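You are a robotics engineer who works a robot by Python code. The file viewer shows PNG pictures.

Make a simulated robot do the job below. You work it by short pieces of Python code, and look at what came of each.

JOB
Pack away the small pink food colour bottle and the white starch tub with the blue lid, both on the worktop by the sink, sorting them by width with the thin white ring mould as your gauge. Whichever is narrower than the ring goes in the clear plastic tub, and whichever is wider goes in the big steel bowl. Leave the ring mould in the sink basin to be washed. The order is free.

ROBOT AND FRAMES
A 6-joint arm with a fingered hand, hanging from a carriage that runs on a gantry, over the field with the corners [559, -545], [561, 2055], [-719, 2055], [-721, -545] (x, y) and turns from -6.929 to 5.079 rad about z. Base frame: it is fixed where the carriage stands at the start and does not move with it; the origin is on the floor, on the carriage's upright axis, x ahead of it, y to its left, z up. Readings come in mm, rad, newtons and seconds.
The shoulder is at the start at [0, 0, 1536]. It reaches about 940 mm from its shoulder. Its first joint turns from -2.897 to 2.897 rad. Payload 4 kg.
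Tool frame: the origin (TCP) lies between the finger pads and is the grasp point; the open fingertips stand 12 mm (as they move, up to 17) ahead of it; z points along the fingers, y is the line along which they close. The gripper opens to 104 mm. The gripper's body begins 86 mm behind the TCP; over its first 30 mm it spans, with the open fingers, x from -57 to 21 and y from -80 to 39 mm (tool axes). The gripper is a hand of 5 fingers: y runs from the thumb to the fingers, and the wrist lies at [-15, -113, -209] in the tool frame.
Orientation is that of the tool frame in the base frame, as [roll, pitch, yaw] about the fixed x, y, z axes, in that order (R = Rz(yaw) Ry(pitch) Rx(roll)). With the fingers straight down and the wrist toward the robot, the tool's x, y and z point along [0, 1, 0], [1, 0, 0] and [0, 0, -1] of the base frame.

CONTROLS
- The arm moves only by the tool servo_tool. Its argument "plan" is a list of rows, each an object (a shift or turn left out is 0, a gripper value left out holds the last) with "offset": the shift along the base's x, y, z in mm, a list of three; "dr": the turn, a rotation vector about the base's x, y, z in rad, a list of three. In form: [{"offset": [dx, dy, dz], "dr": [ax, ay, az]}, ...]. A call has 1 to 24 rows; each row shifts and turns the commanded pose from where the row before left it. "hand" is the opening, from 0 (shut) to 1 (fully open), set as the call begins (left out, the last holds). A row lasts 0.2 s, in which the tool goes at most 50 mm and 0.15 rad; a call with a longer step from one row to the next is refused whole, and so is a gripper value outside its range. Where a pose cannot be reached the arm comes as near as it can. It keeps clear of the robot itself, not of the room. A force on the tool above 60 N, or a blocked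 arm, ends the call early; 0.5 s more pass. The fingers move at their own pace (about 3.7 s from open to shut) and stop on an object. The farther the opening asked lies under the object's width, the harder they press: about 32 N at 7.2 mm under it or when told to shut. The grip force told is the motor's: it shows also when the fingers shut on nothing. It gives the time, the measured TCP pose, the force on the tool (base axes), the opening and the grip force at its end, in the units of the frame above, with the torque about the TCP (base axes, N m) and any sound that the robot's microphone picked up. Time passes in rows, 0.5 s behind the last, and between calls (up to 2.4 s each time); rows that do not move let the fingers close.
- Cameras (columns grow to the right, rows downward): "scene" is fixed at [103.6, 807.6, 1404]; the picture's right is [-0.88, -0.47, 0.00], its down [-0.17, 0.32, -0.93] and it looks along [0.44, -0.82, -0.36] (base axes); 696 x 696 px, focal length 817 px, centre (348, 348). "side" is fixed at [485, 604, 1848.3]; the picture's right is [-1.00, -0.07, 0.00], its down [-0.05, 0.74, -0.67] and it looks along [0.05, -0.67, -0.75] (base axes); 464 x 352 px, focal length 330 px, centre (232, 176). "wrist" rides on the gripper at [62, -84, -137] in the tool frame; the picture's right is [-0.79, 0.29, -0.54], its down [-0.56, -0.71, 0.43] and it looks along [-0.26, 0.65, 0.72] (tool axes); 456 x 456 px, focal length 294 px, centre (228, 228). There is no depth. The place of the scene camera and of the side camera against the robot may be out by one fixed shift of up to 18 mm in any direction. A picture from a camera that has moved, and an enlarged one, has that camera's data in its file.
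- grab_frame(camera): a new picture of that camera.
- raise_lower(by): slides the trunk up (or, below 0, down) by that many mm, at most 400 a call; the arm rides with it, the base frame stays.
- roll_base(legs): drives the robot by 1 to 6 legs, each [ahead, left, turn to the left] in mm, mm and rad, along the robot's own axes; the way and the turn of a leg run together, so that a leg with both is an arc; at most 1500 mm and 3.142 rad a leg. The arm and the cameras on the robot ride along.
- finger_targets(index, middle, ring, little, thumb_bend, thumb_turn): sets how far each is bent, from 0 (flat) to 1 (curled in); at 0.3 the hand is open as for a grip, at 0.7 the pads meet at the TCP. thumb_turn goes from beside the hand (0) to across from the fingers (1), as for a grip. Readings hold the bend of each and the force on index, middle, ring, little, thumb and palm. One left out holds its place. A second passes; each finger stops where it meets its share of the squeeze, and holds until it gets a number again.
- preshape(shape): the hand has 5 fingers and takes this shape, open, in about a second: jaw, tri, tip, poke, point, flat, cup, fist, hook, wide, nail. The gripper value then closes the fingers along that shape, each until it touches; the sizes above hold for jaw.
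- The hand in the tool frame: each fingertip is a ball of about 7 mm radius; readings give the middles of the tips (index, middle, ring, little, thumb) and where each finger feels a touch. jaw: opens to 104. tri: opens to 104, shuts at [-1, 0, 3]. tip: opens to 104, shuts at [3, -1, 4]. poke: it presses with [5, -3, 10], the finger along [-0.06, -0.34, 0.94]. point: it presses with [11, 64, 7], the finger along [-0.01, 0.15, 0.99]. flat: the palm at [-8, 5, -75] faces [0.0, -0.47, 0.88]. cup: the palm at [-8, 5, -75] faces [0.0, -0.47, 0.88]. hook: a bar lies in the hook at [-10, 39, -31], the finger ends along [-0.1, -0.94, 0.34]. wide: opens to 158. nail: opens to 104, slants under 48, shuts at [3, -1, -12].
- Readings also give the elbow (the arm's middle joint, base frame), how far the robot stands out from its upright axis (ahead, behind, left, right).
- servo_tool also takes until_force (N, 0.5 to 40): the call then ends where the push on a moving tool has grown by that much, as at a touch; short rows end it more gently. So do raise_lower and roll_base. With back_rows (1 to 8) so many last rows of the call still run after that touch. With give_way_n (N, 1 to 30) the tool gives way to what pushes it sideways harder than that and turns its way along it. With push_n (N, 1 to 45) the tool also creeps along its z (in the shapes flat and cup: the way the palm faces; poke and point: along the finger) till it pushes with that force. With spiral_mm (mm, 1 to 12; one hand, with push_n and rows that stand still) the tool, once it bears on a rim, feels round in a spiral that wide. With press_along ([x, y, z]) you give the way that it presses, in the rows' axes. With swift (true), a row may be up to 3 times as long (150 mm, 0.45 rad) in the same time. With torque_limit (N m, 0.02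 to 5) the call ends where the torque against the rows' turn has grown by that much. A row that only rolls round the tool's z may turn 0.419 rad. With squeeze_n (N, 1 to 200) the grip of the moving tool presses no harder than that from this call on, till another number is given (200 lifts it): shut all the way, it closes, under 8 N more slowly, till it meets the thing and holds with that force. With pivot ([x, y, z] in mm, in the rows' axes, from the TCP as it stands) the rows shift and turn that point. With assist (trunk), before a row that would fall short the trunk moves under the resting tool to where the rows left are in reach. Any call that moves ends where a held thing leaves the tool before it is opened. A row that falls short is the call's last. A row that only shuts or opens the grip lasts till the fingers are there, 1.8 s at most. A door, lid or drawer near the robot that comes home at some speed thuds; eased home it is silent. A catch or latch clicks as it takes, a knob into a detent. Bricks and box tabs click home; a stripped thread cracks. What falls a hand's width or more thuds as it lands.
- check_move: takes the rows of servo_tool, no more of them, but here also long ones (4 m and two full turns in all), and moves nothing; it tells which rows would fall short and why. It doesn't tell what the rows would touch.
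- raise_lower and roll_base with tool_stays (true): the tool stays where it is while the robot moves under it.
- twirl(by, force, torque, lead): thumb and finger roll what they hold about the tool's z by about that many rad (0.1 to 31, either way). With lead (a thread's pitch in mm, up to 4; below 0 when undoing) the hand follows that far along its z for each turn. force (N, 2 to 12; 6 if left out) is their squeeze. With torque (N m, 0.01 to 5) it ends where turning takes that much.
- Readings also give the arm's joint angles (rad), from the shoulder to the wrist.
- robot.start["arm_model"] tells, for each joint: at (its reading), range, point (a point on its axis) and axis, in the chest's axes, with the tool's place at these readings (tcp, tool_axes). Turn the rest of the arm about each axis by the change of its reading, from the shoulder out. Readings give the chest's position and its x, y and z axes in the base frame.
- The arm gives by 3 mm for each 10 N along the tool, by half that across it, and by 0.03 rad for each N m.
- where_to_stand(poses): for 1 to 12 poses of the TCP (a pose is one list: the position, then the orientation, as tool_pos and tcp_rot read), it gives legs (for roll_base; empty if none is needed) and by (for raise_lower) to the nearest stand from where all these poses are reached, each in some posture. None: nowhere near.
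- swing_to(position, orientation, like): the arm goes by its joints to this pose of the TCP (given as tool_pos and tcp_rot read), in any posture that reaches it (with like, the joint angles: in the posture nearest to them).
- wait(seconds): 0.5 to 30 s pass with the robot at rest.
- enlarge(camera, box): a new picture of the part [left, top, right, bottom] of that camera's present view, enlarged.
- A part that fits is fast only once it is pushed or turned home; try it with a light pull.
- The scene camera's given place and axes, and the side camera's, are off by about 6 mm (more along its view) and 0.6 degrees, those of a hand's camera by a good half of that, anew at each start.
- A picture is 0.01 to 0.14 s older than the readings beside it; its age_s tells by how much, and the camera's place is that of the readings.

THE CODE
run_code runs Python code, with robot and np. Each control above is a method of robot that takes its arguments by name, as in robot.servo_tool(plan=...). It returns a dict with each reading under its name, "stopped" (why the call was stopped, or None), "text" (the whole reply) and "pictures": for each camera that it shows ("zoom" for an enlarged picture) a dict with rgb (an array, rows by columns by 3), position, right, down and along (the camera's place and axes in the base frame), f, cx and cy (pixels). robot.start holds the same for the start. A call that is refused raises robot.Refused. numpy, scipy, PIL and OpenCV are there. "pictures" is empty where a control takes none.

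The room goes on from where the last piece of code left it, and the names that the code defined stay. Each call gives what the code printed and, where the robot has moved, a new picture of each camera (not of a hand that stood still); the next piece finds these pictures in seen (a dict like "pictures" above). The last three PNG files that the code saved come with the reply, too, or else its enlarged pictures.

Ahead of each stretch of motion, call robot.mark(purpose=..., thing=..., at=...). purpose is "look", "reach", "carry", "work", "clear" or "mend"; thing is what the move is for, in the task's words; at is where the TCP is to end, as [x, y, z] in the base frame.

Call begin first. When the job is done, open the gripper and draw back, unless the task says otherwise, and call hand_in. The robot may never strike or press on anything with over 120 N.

Request:
begin()

```text
The code runs in /workdir/runs/start0.
clock: 0.0
tool_pos: [331.5, -232.8, 980.8]
tcp_rot: [-3.141, 0.0, 1.57]
wrist_force: [0.5, 0.4, 1.2]
moment: [0.02, 0.0, -0.03]
gripper_width: 103.9
grasp_force: 0.1
shape: jaw
bend: [0.3, 0.3, 0.3, 0.3, 0.3, 0.98]
finger forces: [0.0, 0.0, 0.1, 0.0, 0.0, 0.1]
fingertips: [[10.8, 58.2, 2.9], [-9.7, 58.7, 4.4], [-31.1, 59.1, -0.2], [-55.4, 55.8, -17.3], [0.1, -59.4, 2.8]]
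joint angles: [1.086, 0.065, 0.0, 1.754, -1.428, -1.004, 0.414]
elbow: [28.9, -53.6, 1164.6]
trunk travel left (down, up): [-567.0, 31.0]
robot x, y, heading: [0.0, -4.3, -0.002]
stands out: [407.0, 96.0, 96.0, 330.0]
chest position: [0.1, -0.6, 1535.8]
chest axes: [[1.0, 0.0, 0.0], [0.0, 1.0, 0.0], [0.0, 0.0, 1.0]]
at 0 s; pictures: scene, wrist, side
```

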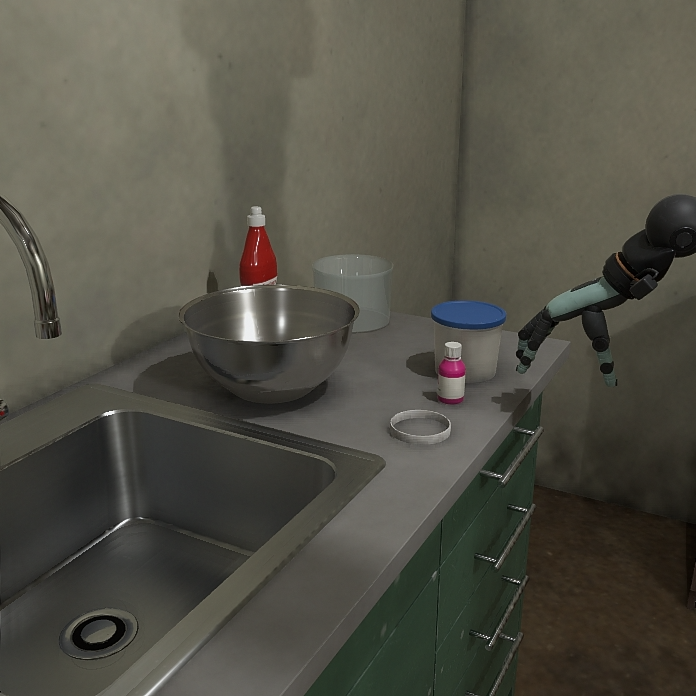

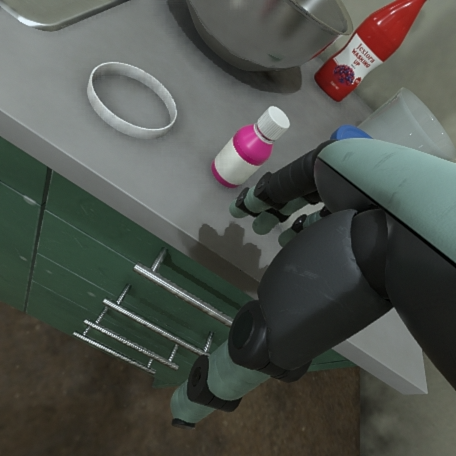

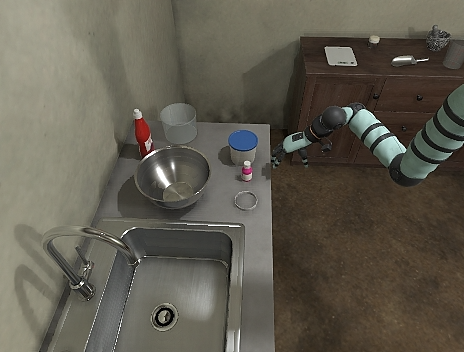

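```python
import json
s=robot.start
for k,v in s.items():
    if k not in('pictures','text'): print(k,v)
for c,p in s['pictures'].items():
    print(c,{k:(v if k!='rgb' else v.shape) for k,v in p.items()})
z1=robot.enlarge(camera='scene',box=[370,280,550,460])
z2=robot.enlarge(camera='side',box=[200,120,300,220])
z3=robot.enlarge(camera='scene',box=[170,190,410,430])
for z in (z1,z2,z3):
    print({k:(v if k!='rgb' else v.shape) for k,v in z['pictures']['zoom'].items()})
```

```text
stopped None
clock 0.0
tool_pos [331.5, -232.8, 980.8]
tcp_rot [-3.141, 0.0, 1.57]
wrist_force [0.5, 0.4, 1.2]
moment [0.02, 0.0, -0.03]
gripper_width 103.9
grasp_force 0.1
shape jaw
bend [0.3, 0.3, 0.3, 0.3, 0.3, 0.98]
finger forces [0.0, 0.0, 0.1, 0.0, 0.0, 0.1]
fingertips [[10.8, 58.2, 2.9], [-9.7, 58.7, 4.4], [-31.1, 59.1, -0.2], [-55.4, 55.8, -17.3], [0.1, -59.4, 2.8]]
joint angles [1.086, 0.065, 0.0, 1.754, -1.428, -1.004, 0.414]
elbow [28.9, -53.6, 1164.6]
trunk travel left (down, up) [-567.0, 31.0]
robot x, y, heading [0.0, -4.3, -0.002]
stands out [407.0, 96.0, 96.0, 330.0]
chest position [0.1, -0.6, 1535.8]
chest axes [[1.0, 0.0, 0.0], [0.0, 1.0, 0.0], [0.0, 0.0, 1.0]]
arm_model {'at': [1.08612, 0.06388, 0.0, 1.75388, -1.42733, -1.00374, 0.41329], 'range': [[-2.86234, 2.86234], [-1.15192, 2.16421], [0.0, 0.0], [0.03491, 2.56563], [-1.46608, 1.46608], [-2.00713, 2.00713], [-3.00197, 3.00197]], 'point': [[0.0, 0.0, 102.8], [0.0, 0.0, 0.0], [3.4, -6.4, -112.5], [28.6, -54.4, -372.7], [144.0, -273.5, -348.9], [217.5, -247.1, -346.2], [259.6, -247.1, -402.1]], 'axis': [[0.0, 0.0, -1.0], [-0.8849, -0.4659, 0.0], [0.0, 0.0, 0.0], [-0.8849, -0.4659, 0.0], [0.1139, -0.2164, -0.9696], [0.3205, -0.9158, 0.2421], [0.6012, -0.0008, -0.7991]], 'slides': [False, False, False, False, False, False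, False], 'tcp': [330.8, -232.3, -555.5], 'tool_axes': [[0.0004, 1.0, -0.0007], [1.0, -0.0004, -0.0008], [-0.0008, -0.0007, -1.0]]}
scene {'position': array([ 103.6,  807.6, 1404. ]), 'right': array([-0.881 , -0.4731,  0.    ]), 'down': array([-0.1706,  0.3177, -0.9327]), 'along': array([ 0.4413, -0.8217, -0.3607]), 'f': 817.1, 'cx': 348.0, 'cy': 348.0, 'age_s': 0.022, 'rgb': (696, 696, 3)}
wrist {'position': array([ 247.5, -169.5, 1118.9]), 'right': array([ 0.2885, -0.7888,  0.5428]), 'down': array([-0.7053, -0.5584, -0.4367]), 'along': array([ 0.6475, -0.2568, -0.7174]), 'f': 293.7, 'cx': 228.0, 'cy': 228.0, 'age_s': 0.049, 'rgb': (456, 456, 3)}
side {'position': array([ 485. ,  604. , 1848.3]), 'right': array([-0.9977, -0.0678,  0.    ]), 'down': array([-0.0505,  0.7437, -0.6667]), 'along': array([ 0.0452, -0.6651, -0.7454]), 'f': 330.1, 'cx': 232.0, 'cy': 176.0, 'age_s': 0.03, 'rgb': (352, 464, 3)}
{'position': array([ 103.6,  807.6, 1404. ]), 'right': array([-0.881 , -0.4731,  0.    ]), 'down': array([-0.1706,  0.3177, -0.9327]), 'along': array([ 0.4413, -0.8217, -0.3607]), 'f': 3159.4, 'cx': -85.1, 'cy': 262.9, 'age_s': 0.022, 'rgb': (696, 696, 3)}
{'position': array([ 485. ,  604. , 1848.3]), 'right': array([-0.9977, -0.0678,  0.    ]), 'down': array([-0.0505,  0.7437, -0.6667]), 'along': array([ 0.0452, -0.6651, -0.7454]), 'f': 1161.8, 'cx': 168.6, 'cy': 197.1, 'age_s': 0.03, 'rgb': (352, 464, 3)}
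{'position': array([ 103.6,  807.6, 1404. ]), 'right': array([-0.881 , -0.4731,  0.    ]), 'down': array([-0.1706,  0.3177, -0.9327]), 'along': array([ 0.4413, -0.8217, -0.3607]), 'f': 2369.6, 'cx': 516.2, 'cy': 458.2, 'age_s': 0.022, 'rgb': (696, 696, 3)}
at 0 s; pictures: 002_zoom.png, 003_zoom.png, 004_zoom.png
```

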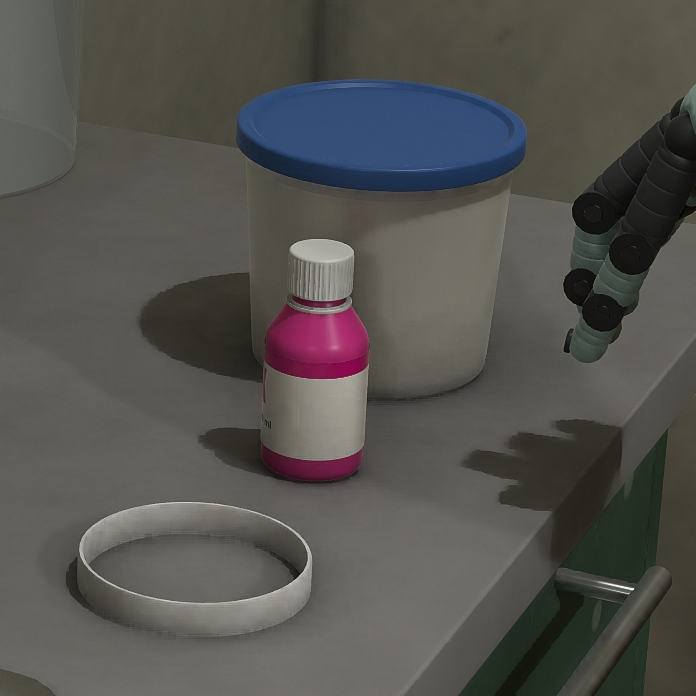

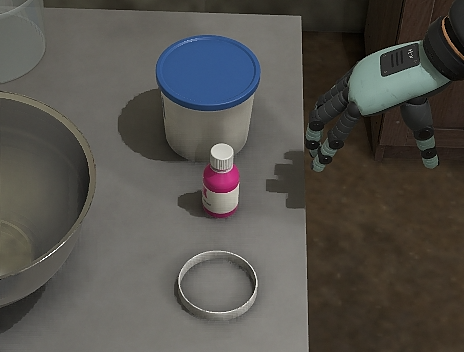

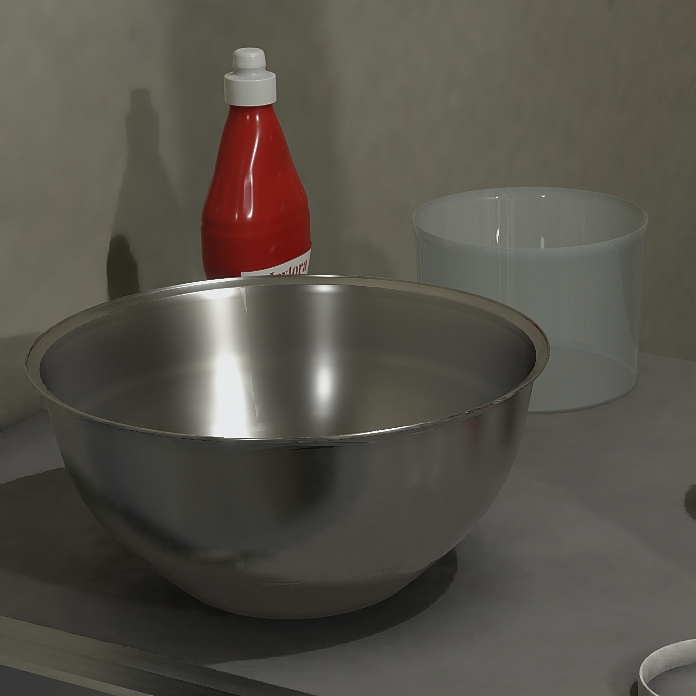

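```python
from PIL import Image, ImageDraw
import cv2
from scipy.spatial.transform import Rotation as Rot
from scipy.optimize import least_squares
P0=s['pictures']
def ray(c,u,v):
    d=np.array(c['along'])+np.array(c['right'])*(u-c['cx'])/c['f']+np.array(c['down'])*(v-c['cy'])/c['f']
    return np.array(c['position'],float),d/np.linalg.norm(d)
def proj(c,p):
    d=np.atleast_2d(np.array(p,float))-np.array(c['position'])
    z=d@np.array(c['along'])
    return np.stack([c['cx']+c['f']*(d@np.array(c['right']))/z,c['cy']+c['f']*(d@np.array(c['down']))/z],-1)
def onz(c,u,v,z):
    o,d=ray(c,u,v); return o+d*(z-o[2])/d[2]
def tri(obs):
    A=np.zeros((3,3));b=np.zeros(3)
    rs=[ray(*o) for o in obs]
    for o,d in rs:
        M=np.eye(3)-np.outer(d,d);A+=M;b+=M@o
    p=np.linalg.solve(A,b)
    return p,[round(float(np.linalg.norm(np.cross(p-o,d))),1) for o,d in rs]
Z1=z1['pictures']['zoom'];Z2=z2['pictures']['zoom'];Z3=z3['pictures']['zoom']
W0=P0['wrist']
np.set_printoptions(precision=2,suppress=True)
print('cap',tri([(Z1,321,250),(Z2,222,151),(W0,278,117)]),tri([(Z1,321,250),(Z2,222,151)]),tri([(Z1,321,250),(W0,278,117)]),tri([(Z2,222,151),(W0,278,117)]))
print('lid',tri([(Z1,382,123),(Z2,208,68)]))
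print('ring',tri([(Z1,195,552),(Z2,218,282),(W0,132,95)]),tri([(Z1,195,552),(Z2,218,282)]))
zw1=robot.enlarge(camera='wrist',box=[70,40,200,170])['pictures']['zoom']
zw2=robot.enlarge(camera='wrist',box=[190,90,340,240])['pictures']['zoom']
zs4=robot.enlarge(camera='scene',box=[490,190,696,396])['pictures']['zoom']
```

```text
cap (array([ 486.18, -215.25,  999.  ]), [8.0, 3.6, 5.4]) (array([ 488.15, -231.25,  985.78]), [2.0, 2.0]) (array([ 485.24, -212.99,  998.31]), [6.5, 6.5]) (array([ 486.55, -214.3 , 1004.88]), [0.2, 0.2])
lid (array([ 507.48, -343.96,  998.71]), [1.3, 1.3])
ring (array([ 483.64, -102.05,  925.62]), [7.3, 5.5, 4.1]) (array([ 486.06, -117.36,  911.63]), [2.9, 2.9])
at 0 s; pictures: 005_zoom.png, 006_zoom.png, 007_zoom.png
```

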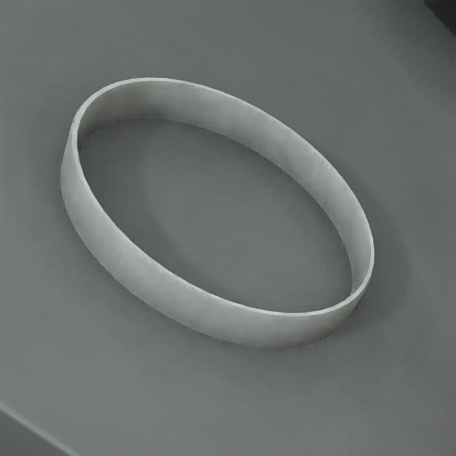

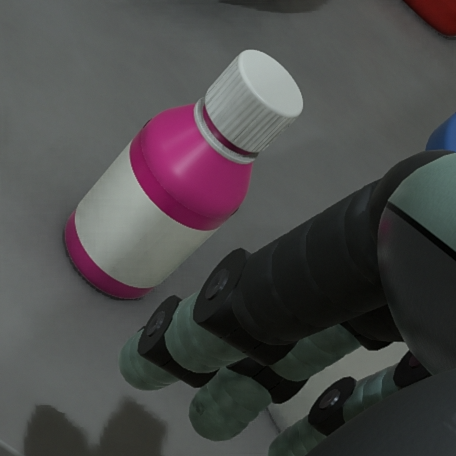

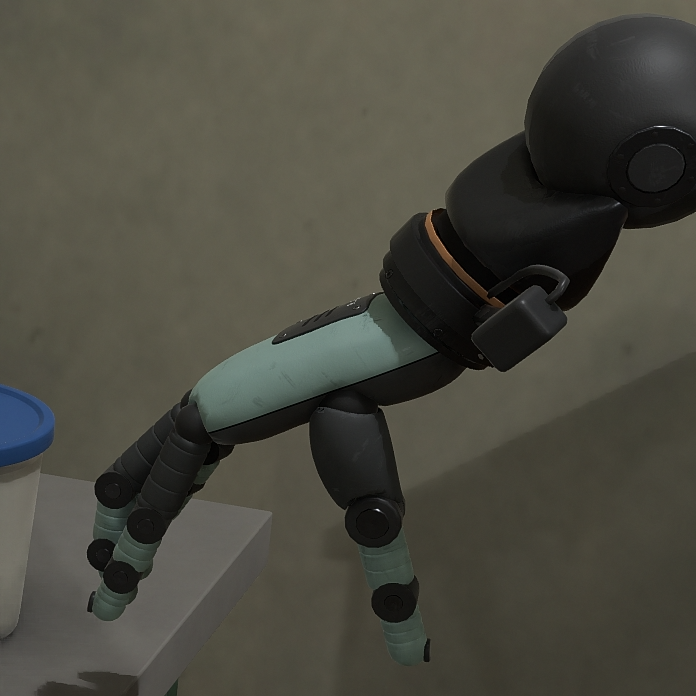

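```python
def Rof(r): return Rot.from_euler('xyz',r['tcp_rot']).as_matrix()
def tips(r): return np.array(r['tool_pos'])+np.array(r['fingertips'])@Rof(r).T
def overlay(c,pts=None,name='o.png',curves=(),scale=1,rad=None):
    im=Image.fromarray(np.asarray(c['rgb']).astype(np.uint8))
    if scale!=1: im=im.resize((int(im.width*scale),int(im.height*scale)),Image.LANCZOS)
    d=ImageDraw.Draw(im)
    if pts is not None:
        pts=np.atleast_2d(pts)
        for p,(u,v) in zip(pts,proj(c,pts)*scale):
            r=3 if rad is None else rad*c['f']*scale/((p-c['position'])@c['along'])
            d.ellipse([u-r,v-r,u+r,v+r],outline=(255,255,0))
    for cu in curves:
        q=proj(c,cu)*scale
        d.line([tuple(x) for x in q],fill=(0,255,0),width=1)
    im.save(name)
T0=tips(s);print(T0)
za=robot.enlarge(camera='scene',box=[505,290,625,410])['pictures']['zoom']
zb=robot.enlarge(camera='side',box=[255,125,331,183])['pictures']['zoom']
overlay(za,T0,'a.png',rad=7);overlay(zb,T0,'b.png',scale=2,rad=7);overlay(W0,T0,'c.png',scale=2,rad=7)
```

```text
[[ 389.71 -222.05  977.87]
 [ 390.19 -242.55  976.37]
 [ 390.58 -263.95  980.96]
 [ 387.27 -288.24  998.07]
 [ 272.1  -232.65  978.04]]
at 0 s; pictures: a.png, b.png, c.png
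```

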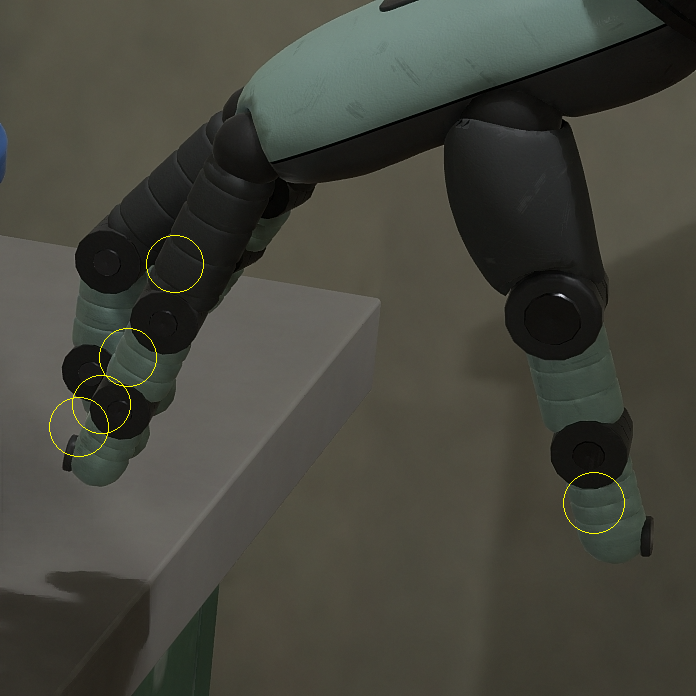

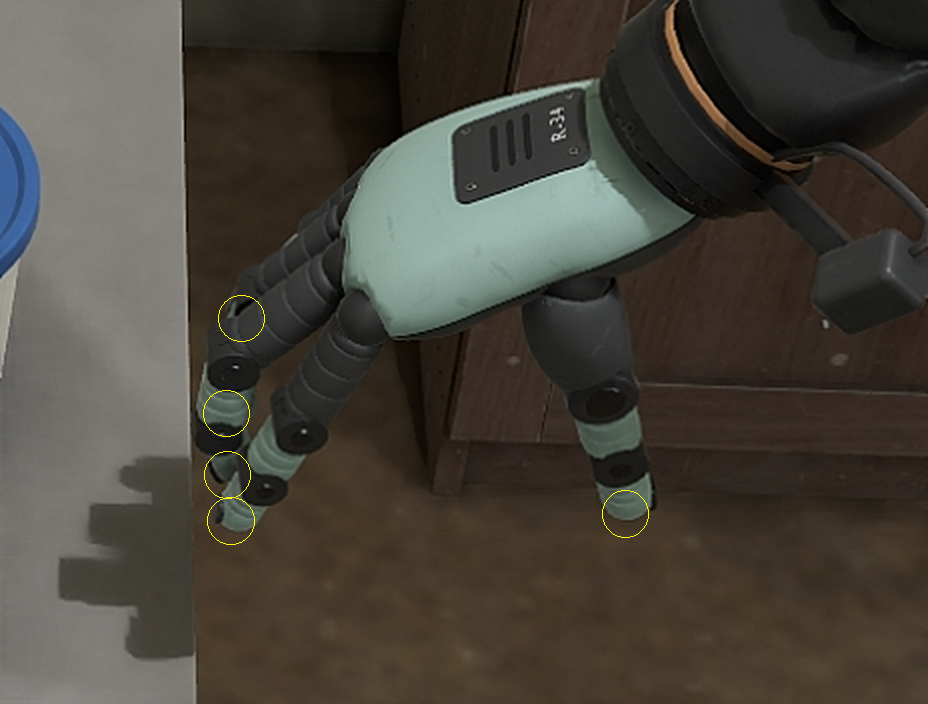

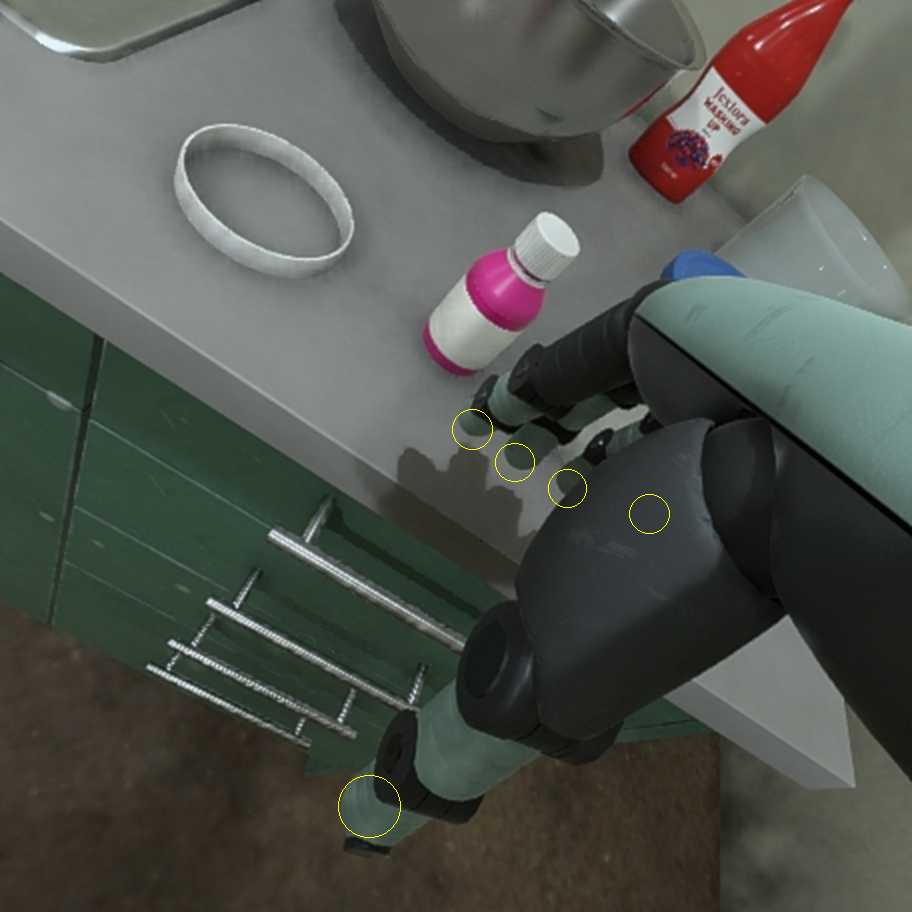

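```python
zc=robot.enlarge(camera='side',box=[105,95,265,216])['pictures']['zoom']
zd=robot.enlarge(camera='side',box=[60,200,260,352])['pictures']['zoom']
ze=robot.enlarge(camera='scene',box=[0,296,400,696])['pictures']['zoom']
overlay(zc,None,'a.png',scale=2);overlay(zd,None,'b.png',scale=2);overlay(ze,None,'c.png')
```

```text
at 0 s; pictures: a.png, b.png, c.png
```

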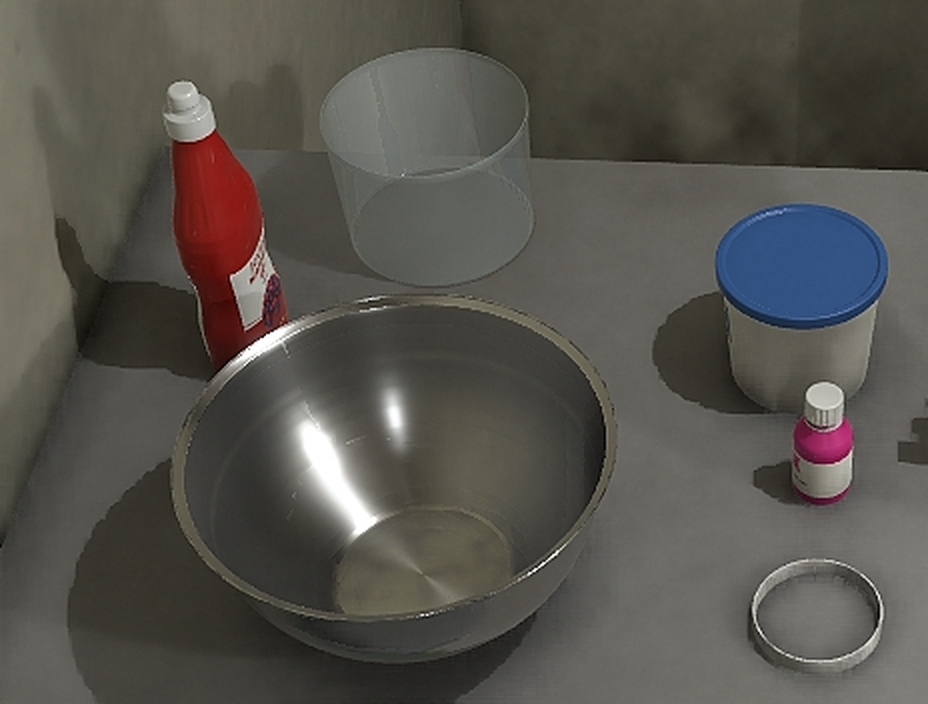

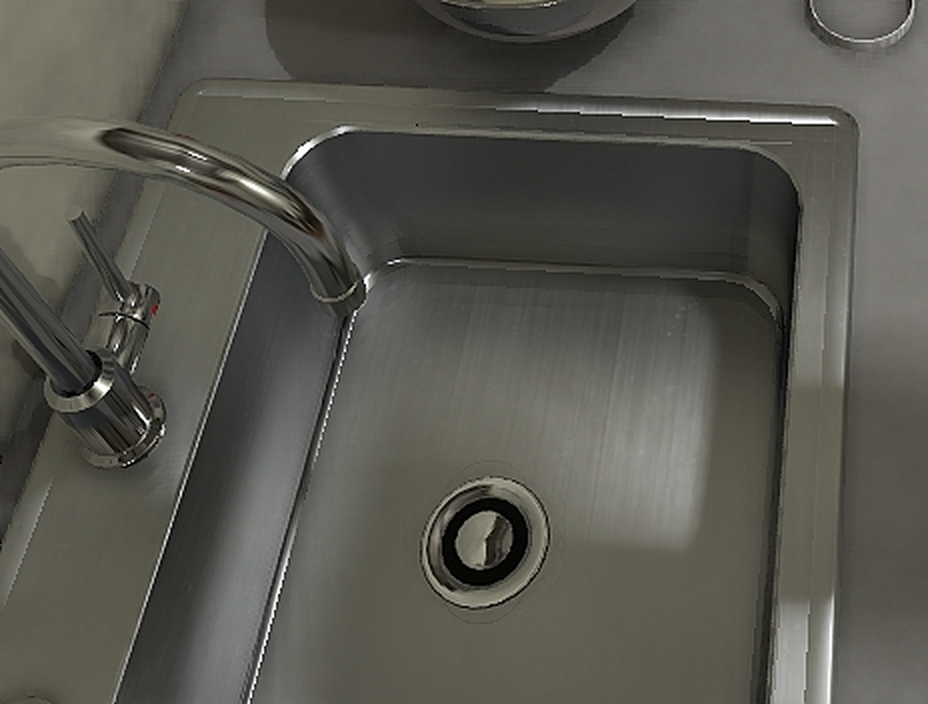

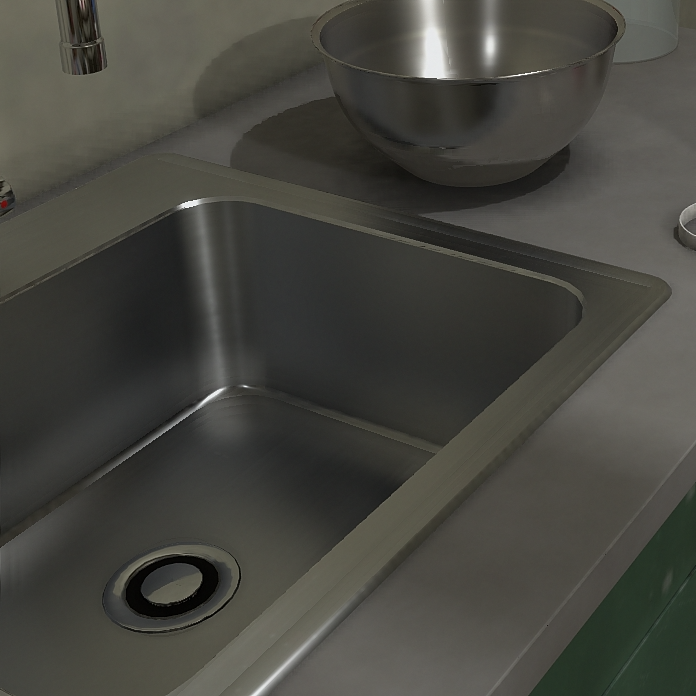

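```python
th=np.linspace(0,2*np.pi,181)
def circ(x,y,z,r): return np.stack([x+r*np.cos(th),y+r*np.sin(th),z+0*th],-1)
def bbox(c,cu):
    q=proj(c,cu);return np.array([q[:,0].min(),q[:,0].max(),q[:,1].min(),q[:,1].max()])
def adj(c,dp,dr,local=False):
    M=np.array([c['right'],c['down'],c['along']]).T
    if local: dp=M@dp;dr=M@dr
    R=Rot.from_rotvec(dr).as_matrix()
    o=dict(c);o['position']=np.array(c['position'])+dp
    for k in('right','down','along'):o[k]=R@np.array(c[k])
    return o
init=dict(sh=[0,0,0],p_sc=[0,0,0],r_sc=[0,0,0],p_si=[0,0,0],r_si=[0,0,0],p_w=[0,0,0],r_w=[0,0,0],
 H=[905],ring=[485,-105,14,41],bot=[487,-218,88,13,21],lid=[507,-330,105,58,48],bowl=[720,-150,125,125],ctub=[760,-430,120,72,70],drain=[720,230,720,45],spout=[760,250,1100],edge=[395,0],corner=[-540],red=[850,-290,1120])
keys=list(init);x0=np.concatenate([np.array(init[k],float) for k in keys])
def unpack(x):
    o={};i=0
    for k in keys:
        n=len(init[k]);o[k]=x[i:i+n];i+=n
    return o
N=np.nan
extra=[]
def cams(v):
    SC=lambda c:adj(c,v['sh']+v['p_sc'],v['r_sc']/1000)
    SI=lambda c:adj(c,v['sh']+v['p_si'],v['r_si']/1000)
    WR=lambda c:adj(c,v['p_w'],v['r_w']/1000,True)
    return SC,SI,WR
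def resid(x,verbose=False):
    v=unpack(x);SC,SI,WR=cams(v);r=[]
    def add(n,a):
        a=np.nan_to_num(np.ravel(a));r.append(a)
        if verbose:print(n,a)
    add('pri',np.concatenate([v['sh']/8,v['p_sc']/5,v['p_si']/5,v['p_w']/2.5,v['r_sc']/7,v['r_si']/7,v['r_w']/4]))
    H=v['H'][0]
    def B(n,c,cu,b,sg): add(n,(bbox(c,cu)-np.array(b))/sg)
    def Pt(n,c,p,uv,sg): add(n,(proj(c,p)[0]-np.array(uv))/sg)
    Pt('i',SC(za),T0[0],(100,457),5);Pt('t',SC(za),T0[4],(613,531),5)
    Pt('i',SI(zb),T0[0],(119,255),2.5);Pt('t',SI(zb),T0[4],(313,248.5),2.5)
    Pt('i',WR(zw2),T0[0],(149,362),5);Pt('m',WR(zw2),T0[1],(218,412),5);Pt('t',WR(W0),T0[4],(186,409),3)
    a=v['ring'];cu=circ(a[0],a[1],H+a[2],a[3]);cb=circ(a[0],a[1],H,a[3])
    B('ring',SC(Z1),cu,[78,313,501.5,604],1.5);B('ring',SI(Z2),cu,[178,258,250.5,313.5],1.5);B('ring',WR(zw1),cu,[71,374.5,77,316],1.5)
    B('ringb',SC(Z1),cb,[N,N,N,637],2);B('ringb',SI(Z2),cb,[N,N,N,320.5],2);B('ringb',WR(zw1),cb,[60,N,N,348],2)
    a=v['bot'];cu=circ(a[0],a[1],H+a[2],a[3]);cb=circ(a[0],a[1],H+3,a[4])
    B('cap',SC(Z1),cu,[289,354,238.5,262],2);B('cap',SI(Z2),cu,[210.5,233.5,143.5,159],1.5);B('cap',WR(zw2),cu,[240,303,50,118],2)
    B('botb',SC(Z1),cb,[261,363,N,480],2);B('botb',SI(Z2),cb,[203,238,N,218],2);B('botb',WR(zw2),cb,[65,N,N,299],2)
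    a=v['lid'];cu=circ(a[0],a[1],H+a[2],a[3]);cb=circ(a[0],a[1],H+3,a[4])
    B('lid',SC(Z1),cu,[237,527,79,173],2);B('lid',SI(Z2),cu,[156,261,35,104],1.5)
    B('tubb',SC(Z1),cb,[252,486,N,398],3);B('tubb',SI(Z2),cb,[165,248,N,N],2)
    B('lidw',WR(W0),cu,[N,N,125,N],1)
    a=v['bowl'];cu=circ(a[0],a[1],H+a[2],a[3])
    B('bowl',SC(Z3),cu,[24,550,274,445],2);B('bowl',SI(zc),cu,[85,308.5,146.5,310.5],1.5);B('bowl',WR(W0),cu,[N,353,N,35.5],1)
    a=v['ctub'];cu=circ(a[0],a[1],H+a[2],a[3]);cb=circ(a[0],a[1],H,a[4])
    B('ct',SC(Z3),cu,[412,649,186,250],2);B('ct',SI(zc),cu,[160,264.5,23.5,88],1.5);B('ct',WR(W0),cu,[N,N,87,N],1)
    B('ctb',SC(Z3),cb,[N,637,N,413],2);B('ctb',SI(zc),cb,[175.5,267.5,N,143],1.5)
    a=v['drain'];cu=circ(*a)
    B('dr',SC(ze),cu,[102,242,543,634],2);B('dr',SI(zd),cu,[210,275,238,304.5],1.5)
    Pt('sp',SC(ze),v['spout'],(84,68),2);Pt('sp',SI(zd),v['spout'],(172,149),2)
    Pt('red',SC(Z3),v['red'],(249,51),2);Pt('red',SI(zc),v['red'],(90.5,44),1.5)
    ex,es=v['edge']
    for c,u,w,sg in[(SC(Z1),405,694,2),(SC(Z1),620,428,2),(SC(ze),690,448,2),(SC(ze),492,692,2),(SI(Z2),302,30,2),(SI(Z2),307,340,2),(SI(P0['side']),273,345,3),(WR(W0),0,109,2),(WR(W0),150,214.5,2)]:
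        p=onz(c,u,w,H);add('edge',(p[0]-ex-es*p[1]/1000)/sg)
    cy=v['corner'][0];pc=[ex+es*cy/1000,cy,H]
    Pt('co',SC(za),pc,(379,299),4);Pt('co',SI(Z2),pc,(301.5,16),2);Pt('co',WR(W0),pc,(427,393),2)
    for f in extra:f(v,SC,SI,WR,B,Pt,add)
    return np.concatenate(r)
sol=least_squares(resid,x0,loss='soft_l1');V=unpack(sol.x)
resid(sol.x,True)
sd=unpack(np.sqrt(np.diag(np.linalg.inv(sol.jac.T@sol.jac))))
for k in keys:print(k,V[k],sd[k])
SC,SI,WR=cams(V)
```

```text
pri [ 0.2   0.13  0.83  0.17 -1.08 -0.33 -0.05  1.41  1.03 -0.52  0.97  2.93
 -0.06  0.08  0.54  0.69 -0.78 -0.5  -1.27 -0.82  0.35]
i [-0.48 -0.01]
t [0.36 0.89]
i [ 0.06 -0.53]
t [0.57 0.22]
i [0.34 0.02]
m [-0.22  0.54]
t [ 0.26 -1.13]
ring [ 0.79 -0.88 -0.18  0.36]
ring [-0.06 -0.72 -0.21 -0.28]
ring [-0.23  0.03 -0.49  0.41]
ringb [0.   0.   0.   0.55]
ringb [ 0.  0.  0. -0.]
ringb [0.3  0.   0.   0.23]
cap [ 0.39  0.09  0.24 -0.1 ]
cap [ 0.12 -0.04 -0.4   0.22]
cap [-0.41  0.23  0.06 -0.27]
botb [-0.1  -0.31  0.   -0.81]
botb [-0.32 -0.31  0.   -0.22]
botb [-0.23  0.    0.    0.35]
lid [ 0.04  0.03  0.43 -0.64]
lid [ 0.01 -0.06 -0.18  1.04]
tubb [-0.19  0.15  0.   -0.76]
tubb [0.22 0.05 0.   0.  ]
lidw [ 0.    0.   -0.05  0.  ]
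bowl [-0.04  0.01  0.8  -0.88]
bowl [-0.08  0.16 -0.31  0.32]
bowl [ 0.   -0.15  0.    0.09]
ct [-0.12 -0.08  0.1  -0.41]
ct [-0.07  0.25 -0.16  0.26]
ct [0.   0.   0.45 0.  ]
ctb [ 0.   -0.07  0.    0.46]
ctb [ 0.05 -0.08  0.   -0.02]
dr [ 0.45  0.09 -0.34  0.14]
dr [-0.28 -0.29  0.3   0.32]
sp [ 0.05 -0.02]
sp [-0.06  0.06]
red [-0.19  0.08]
red [ 0.26 -0.22]
edge [-0.39]
edge [-0.06]
edge [0.3]
edge [-0.06]
edge [-0.05]
edge [0.14]
edge [0.55]
edge [0.05]
edge [-2.21]
co [ 0.16 -0.01]
co [0.09 0.25]
co [-0.15  0.39]
sh [1.58 1.06 6.66] [5.   6.59 5.83]
p_sc [ 0.87 -5.4  -1.67] [4.07 6.32 4.46]
r_sc [-0.41  0.59  3.78] [2.73 3.16 4.  ]
p_si [-0.25  7.06  5.15] [4.17 6.54 5.79]
r_si [ 4.81 -5.47 -3.5 ] [4.61 4.14 4.2 ]
p_w [-1.3   2.42  7.33] [0.99 1.25 1.88]
r_w [-5.09 -3.29  1.42] [4.98 3.99 3.17]
H [910.15] [1.39]
ring [ 488.52 -106.44   12.58   40.  ] [1.46 1.35 0.61 0.35]
bot [ 489.67 -218.17   86.13   11.71   18.95] [1.39 1.11 0.86 0.3  0.45]
lid [ 508.53 -327.35   99.61   56.79   47.34] [1.67 2.04 1.11 0.63 0.83]
bowl [ 738.78 -127.83  123.16  129.8 ] [3.13 2.07 1.43 1.06]
ctub [ 781.49 -462.23  106.37   73.94   68.51] [3.77 3.65 1.46 0.92 1.2 ]
drain [738.29 254.86 743.03  45.7 ] [4.12 4.15 4.15 0.75]
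spout [ 752.15  256.99 1118.41] [4.41 4.64 2.97]
edge [397.6    0.38] [1.4  4.28]
corner [-542.75] [4.14]
red [ 895.04 -326.82 1133.09] [5.12 5.07 2.71]
at 0 s; pictures: none, as the robot has not moved
```

```python
AM=s['arm_model'];q0=np.array(AM['at']);RG=np.array(AM['range']);PT=np.array(AM['point']);AX=np.array(AM['axis'])
TA=np.array(AM['tool_axes']).T
def fk(q,chest):
    R=np.eye(3);t=np.zeros(3);pts=[]
    for i in range(7):
        pts.append(R@PT[i]+t)
        if i==2:continue
        Ri=Rot.from_rotvec(AX[i]/np.linalg.norm(AX[i])*(q[i]-q0[i])).as_matrix()
        t=t+R@(PT[i]-Ri@PT[i]);R=R@Ri
    return R@np.array(AM['tcp'])+t+chest,R@TA,np.array(pts)+chest
idx=[0,1,3,4,5,6]
def ik(p,R,chest,qi):
    def f(x):
        q=np.zeros(7);q[idx]=x;a,b,_=fk(q,chest)
        return np.concatenate([a-p,200*Rot.from_matrix(b@R.T).as_rotvec()])
    so=least_squares(f,np.clip(np.array(qi)[idx],RG[idx,0]+1e-4,RG[idx,1]-1e-4),bounds=(RG[idx,0],RG[idx,1]))
    q=np.zeros(7);q[idx]=so.x;return q,np.linalg.norm(so.fun)
RD=np.array([[0,1,0],[1,0,0],[0,0,-1.]])
def Rh(h,tilt=0): return Rot.from_euler('z',h).as_matrix()@Rot.from_euler('y',tilt).as_matrix()@RD
G=dict(bot=[490,-218,991],botup=[490,-218,1130],ctup=[781,-462,1130],ct=[781,-462,994],tubup=[508,-327,1160],tub=[508,-327,1003],bowlup=[739,-128,1160],bowl=[739,-128,1006],ring=[488,-106,923],sinkup=[680,130,970],sink=[680,130,757])
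for ch in([200,-200,1536],[230,-150,1536],[160,-200,1536],[200,-100,1480]):
    ch=np.array(ch,float);print(ch)
    for k,p in G.items():
        p=np.array(p,float);h=np.arctan2(p[1]-ch[1],p[0]-ch[0])
        q,e=ik(p,Rh(h),ch,[-h,0.3,0,1.3,0,-0.5,0])
        print('  ',k,round(h,2),q,round(e,1),fk(q,ch)[2][3])
poses=[list(p)+[np.pi,0,np.pi/2+np.arctan2(p[1]+150,p[0]-200)] for p in G.values()]
print(robot.where_to_stand(poses=poses)['text'])
```

```text
[ 200. -200. 1536.]
   bot -0.06 [ 0.25 -0.5   0.    2.22 -0.24 -1.08  0.06] 0.0 [  57.54 -163.53 1188.07]
   botup -0.06 [ 0.06 -0.35  0.    2.57  0.2  -1.59 -0.2 ] 9.9 [ 106.8  -194.17 1169.99]
   ctup -0.42 [ 0.48  0.52  0.    1.52 -0.19 -1.39  0.14] 0.0 [ 393.91 -300.98 1227.97]
   ct -0.42 [ 0.46  0.45  0.    1.2  -0.04 -1.01  0.01] 0.0 [ 377.65 -287.6  1214.37]
   tubup -0.39 [ 0.42 -0.18  0.    2.56  0.11 -1.74 -0.13] 0.0 [ 173.3  -188.08 1159.4 ]
   tub -0.39 [ 0.54 -0.37  0.    2.18 -0.22 -1.16  0.09] 0.0 [ 111.99 -147.67 1172.41]
   bowlup 0.13 [-0.12  0.33  0.    1.93  0.14 -1.61 -0.14] 0.0 [ 355.89 -180.78 1192.47]
   bowl 0.13 [-0.08  0.19  0.    1.63 -0.07 -1.17  0.03] 0.0 [ 306.76 -190.97 1173.78]
   ring 0.32 [-0.19 -0.46  0.    1.99 -0.12 -0.89 -0.01] 0.0 [  70.3  -224.48 1182.08]
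   sinkup 0.6 [-0.56  0.29  0.    1.37 -0.05 -1.02  0.01] 0.0 [ 321.09 -123.63 1186.45]
   sink 0.6 [-0.58  0.58  0.    0.21 -0.   -0.12 -0.02] 33.4 [ 399.05  -70.73 1242.15]
[ 230. -150. 1536.]
   bot -0.26 [ 0.49 -0.56  0.    2.26 -0.29 -1.04  0.06] 0.0 [  81.43  -70.15 1198.01]
   botup -0.26 [ 0.25 -0.39  0.    2.57  0.23 -1.56 -0.23] 23.8 [ 124.08 -123.52 1174.39]
   ctup -0.52 [ 0.57  0.51  0.    1.54 -0.21 -1.39  0.16] 0.0 [ 410.89 -267.22 1225.8 ]
   ct -0.52 [ 0.55  0.44  0.    1.22 -0.04 -1.01  0.01] 0.0 [ 395.26 -251.35 1211.81]
   tubup -0.57 [ 0.6  -0.18  0.    2.57  0.11 -1.74 -0.13] 1.7 [ 204.08 -132.43 1159.57]
   tub -0.57 [ 0.72 -0.38  0.    2.19 -0.23 -1.16  0.09] 0.0 [ 150.    -80.36 1173.46]
   bowlup 0.04 [-0.03  0.25  0.    2.05  0.11 -1.66 -0.12] 0.0 [ 359.98 -146.46 1181.35]
   bowl 0.04 [ 0.01  0.1   0.    1.74 -0.09 -1.19  0.04] 0.0 [ 304.08 -150.96 1165.6 ]
   ring 0.17 [ 0.02 -0.57  0.    2.05 -0.17 -0.84 -0.03] 0.0 [  60.18 -146.61 1198.61]
   sinkup 0.56 [-0.51  0.14  0.    1.57 -0.06 -1.07  0.01] 0.0 [ 309.28 -105.73 1169.34]
   sink 0.56 [-0.52  0.53  0.    0.21 -0.02 -0.1  -0.03] 2.0 [ 423.74  -39.88 1231.01]
[ 160. -200. 1536.]
   bot -0.05 [ 0.19 -0.39  0.    2.15 -0.19 -1.12  0.06] 0.0 [  55.18 -179.8  1173.66]
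   botup -0.05 [ 0.07 -0.25  0.    2.51  0.16 -1.62 -0.17] 0.0 [ 104.26 -196.34 1162.42]
   ctup -0.4 [ 0.44  0.61  0.    1.35 -0.1  -1.32  0.06] 0.0 [ 383.67 -305.12 1250.33]
   ct -0.4 [ 0.43  0.58  0.    0.99 -0.03 -0.92 -0.  ] 0.0 [ 375.21 -298.79 1241.71]
   tubup -0.35 [ 0.38 -0.08  0.    2.47  0.1  -1.74 -0.12] 0.0 [ 168.17 -203.29 1158.37]
   tub -0.35 [ 0.46 -0.27  0.    2.11 -0.18 -1.19  0.08] 0.0 [ 102.46 -171.29 1163.78]
   bowlup 0.12 [-0.13  0.42  0.    1.78  0.22 -1.56 -0.22] 0.0 [ 346.61 -176.02 1208.45]
   bowl 0.12 [-0.08  0.3   0.    1.48 -0.06 -1.13  0.02] 0.0 [ 304.79 -188.09 1187.32]
   ring 0.28 [-0.18 -0.36  0.    1.92 -0.1  -0.92 -0.  ] 0.0 [  66.03 -217.11 1170.54]
   sinkup 0.57 [-0.53  0.39  0.    1.23 -0.04 -0.97  0.  ] 0.0 [ 312.97 -110.45 1202.44]
   sink 0.57 [-0.54  0.61  0.    0.21  0.   -0.13 -0.02] 54.3 [ 369.95  -72.91 1248.86]
[ 200. -100. 1480.]
   bot -0.39 [ 0.76 -0.35  0.    2.34 -0.86 -1.28  0.54] 0.0 [ 131.06  -34.16 1114.49]
   botup -0.39 [ 0.43 -0.08  0.    2.57  0.12 -1.91 -0.15] 26.1 [ 205.83 -102.73 1102.32]
   ctup -0.56 [ 0.62  0.7   0.    1.37 -0.25 -1.42  0.2 ] 0.0 [ 421.02 -256.98 1216.96]
   ct -0.56 [ 0.59  0.61  0.    1.11 -0.04 -1.07  0.01] 0.0 [ 403.92 -236.23 1192.71]
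   tubup -0.64 [ 0.67  0.09  0.    2.51  0.06 -1.96 -0.09] 0.0 [ 256.69 -145.25 1109.3 ]
   tub -0.64 [ 0.97 -0.08  0.    2.2  -1.25 -1.36  0.97] 0.0 [ 205.02 -107.38 1102.37]
   bowlup -0.05 [ 0.07  0.41  0.    2.01  0.07 -1.78 -0.08] 0.0 [ 384.13 -113.8  1150.47]
   bowl -0.05 [ 0.12  0.21  0.    1.77 -0.17 -1.33  0.11] 0.0 [ 314.54 -113.64 1120.31]
   ring -0.02 [ 0.2  -0.51  0.    2.19 -0.21 -1.04  0.04] 0.0 [  52.94  -70.19 1133.35]
   sinkup 0.45 [-0.39  0.17  0.    1.72 -0.1  -1.24  0.05] 0.0 [ 291.84  -62.01 1115.58]
   sink 0.45 [-0.41  0.27  0.    0.9  -0.03 -0.52 -0.02] 0.0 [ 324.45  -46.56 1127.38]
legs: None
by: None
at 0 s; pictures: scene, wrist, side
```

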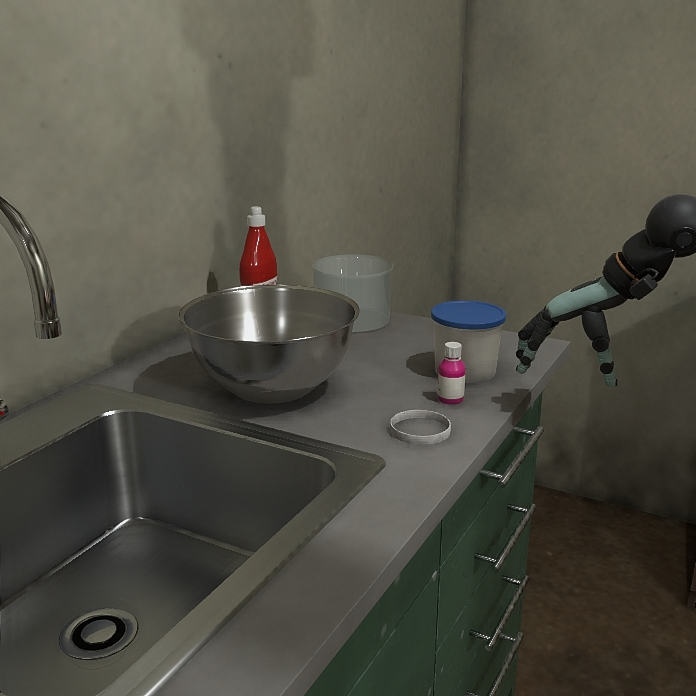

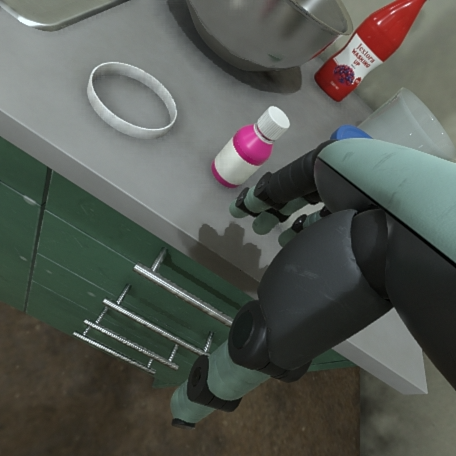

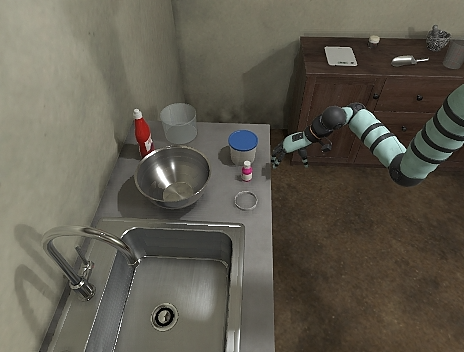

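```python
def show(r,keys=('stopped','clock','tool_pos','tcp_rot','wrist_force','moment','gripper_width','grasp_force','bend','finger forces','fingertips','joint angles','chest position')):
    for k in keys:
        if k in r:print(k,r[k])
    for k in r:
        if k not in keys and k not in s and k not in('pictures','text'):print(k,r[k])
robot.mark(purpose='reach',thing='small pink food colour bottle',at=[490,-218,991])
cur=robot.preshape(shape='tri');print(cur['text'])
```

```text
clock: 0.9
tool_pos: [331.5, -232.8, 980.8]
tcp_rot: [-3.141, 0.0, 1.57]
wrist_force: [0.0, 0.2, 0.5]
moment: [0.0, -0.02, -0.01]
gripper_width: 103.7
grasp_force: 0.1
shape: tri
bend: [0.3, 0.3, 0.92, 0.92, 0.3, 0.98]
finger forces: [0.0, 0.1, 0.0, 0.1, 0.0, 0.1]
fingertips: [[10.8, 58.2, 2.9], [-9.7, 58.7, 4.4], [-25.8, -6.4, -49.9], [-42.4, -10.5, -56.2], [0.1, -59.4, 2.8]]
joint angles: [1.086, 0.065, 0.0, 1.754, -1.428, -1.004, 0.414]
elbow: [28.9, -53.6, 1164.6]
trunk travel left (down, up): [-567.0, 31.0]
robot x, y, heading: [0.0, -4.3, -0.002]
stands out: [407.0, 96.0, 96.0, 330.0]
chest position: [0.1, -0.6, 1535.8]
chest axes: [[1.0, 0.0, 0.0], [0.0, 1.0, 0.0], [0.0, 0.0, 1.0]]
at 1 s; pictures: scene, wrist, side
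```

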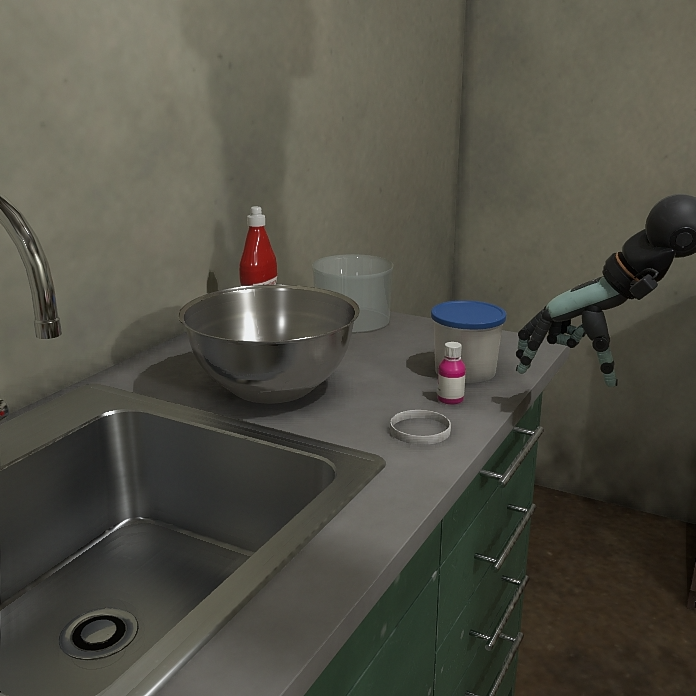

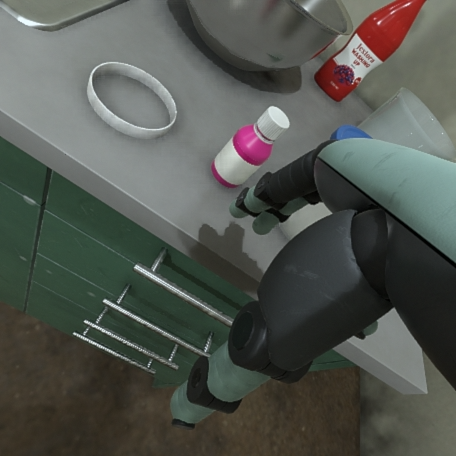

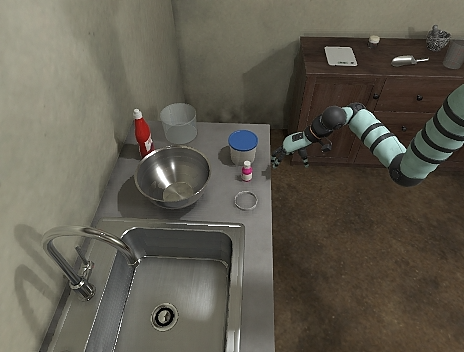

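```python
from scipy.interpolate import BSpline
def path(r,ctrl,Rend=None,n=None,vmax=32,rot_span=(0,1)):
    """smooth B-spline from the present pose through control points, eased at both ends"""
    P=np.vstack([r['tool_pos'],np.array(ctrl,float).reshape(-1,3)]);k=min(2,len(P)-1)
    kn=np.r_[[0]*k,np.linspace(0,1,len(P)-k+1),[1]*k]
    C=BSpline(kn,P,k)(np.linspace(0,1,600));L=np.r_[0,np.cumsum(np.linalg.norm(np.diff(C,axis=0),axis=1))]
    rv=np.zeros(3) if Rend is None else Rot.from_matrix(Rend@Rof(r).T).as_rotvec()
    if n is None:n=int(min(24,max(3,np.ceil(L[-1]/vmax*1.3),np.ceil(np.linalg.norm(rv)/0.08/(rot_span[1]-rot_span[0])))))
    t=(np.arange(n)+.5)/n;w=np.sin(np.clip(np.minimum(t,1-t)/0.3,0,1)*np.pi/2);u=np.r_[0,np.cumsum(w)/w.sum()]
    Q=np.stack([np.interp(u*L[-1],L,C[:,i]) for i in range(3)],-1)
    ur=np.clip((u-rot_span[0])/(rot_span[1]-rot_span[0]),0,1)
    rows=[dict(offset=[float(x) for x in Q[i+1]-Q[i]],dr=[float(x) for x in rv*(ur[i+1]-ur[i])]) for i in range(n)]
    return rows,Q
rows,Q=path(cur,[[380,-228,1040],[480,-219,1045],[490,-218,1022]],Rh(-0.42),n=10)
print(Q);print(robot.check_move(plan=rows)['text'])
```

```text
[[ 331.5  -232.8   980.8 ]
 [ 335.45 -232.41  985.52]
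 [ 346.76 -231.3   997.98]
 [ 363.57 -229.67 1013.61]
 [ 382.92 -227.83 1027.38]
 [ 404.39 -225.83 1037.47]
 [ 427.57 -223.72 1042.34]
 [ 451.29 -221.58 1042.27]
 [ 473.58 -219.55 1037.25]
 [ 486.9  -218.3  1027.31]
 [ 490.   -218.   1022.  ]]
every row is in reach
fingertips at the last pose, as now bent (base frame): [[547.0, -231.0, 1019.0], [539.0, -251.0, 1018.0], [472.0, -239.0, 1072.0], [462.0, -252.0, 1078.0], [436.0, -194.0, 1020.0]]
at 1 s; pictures: scene, wrist, side
```

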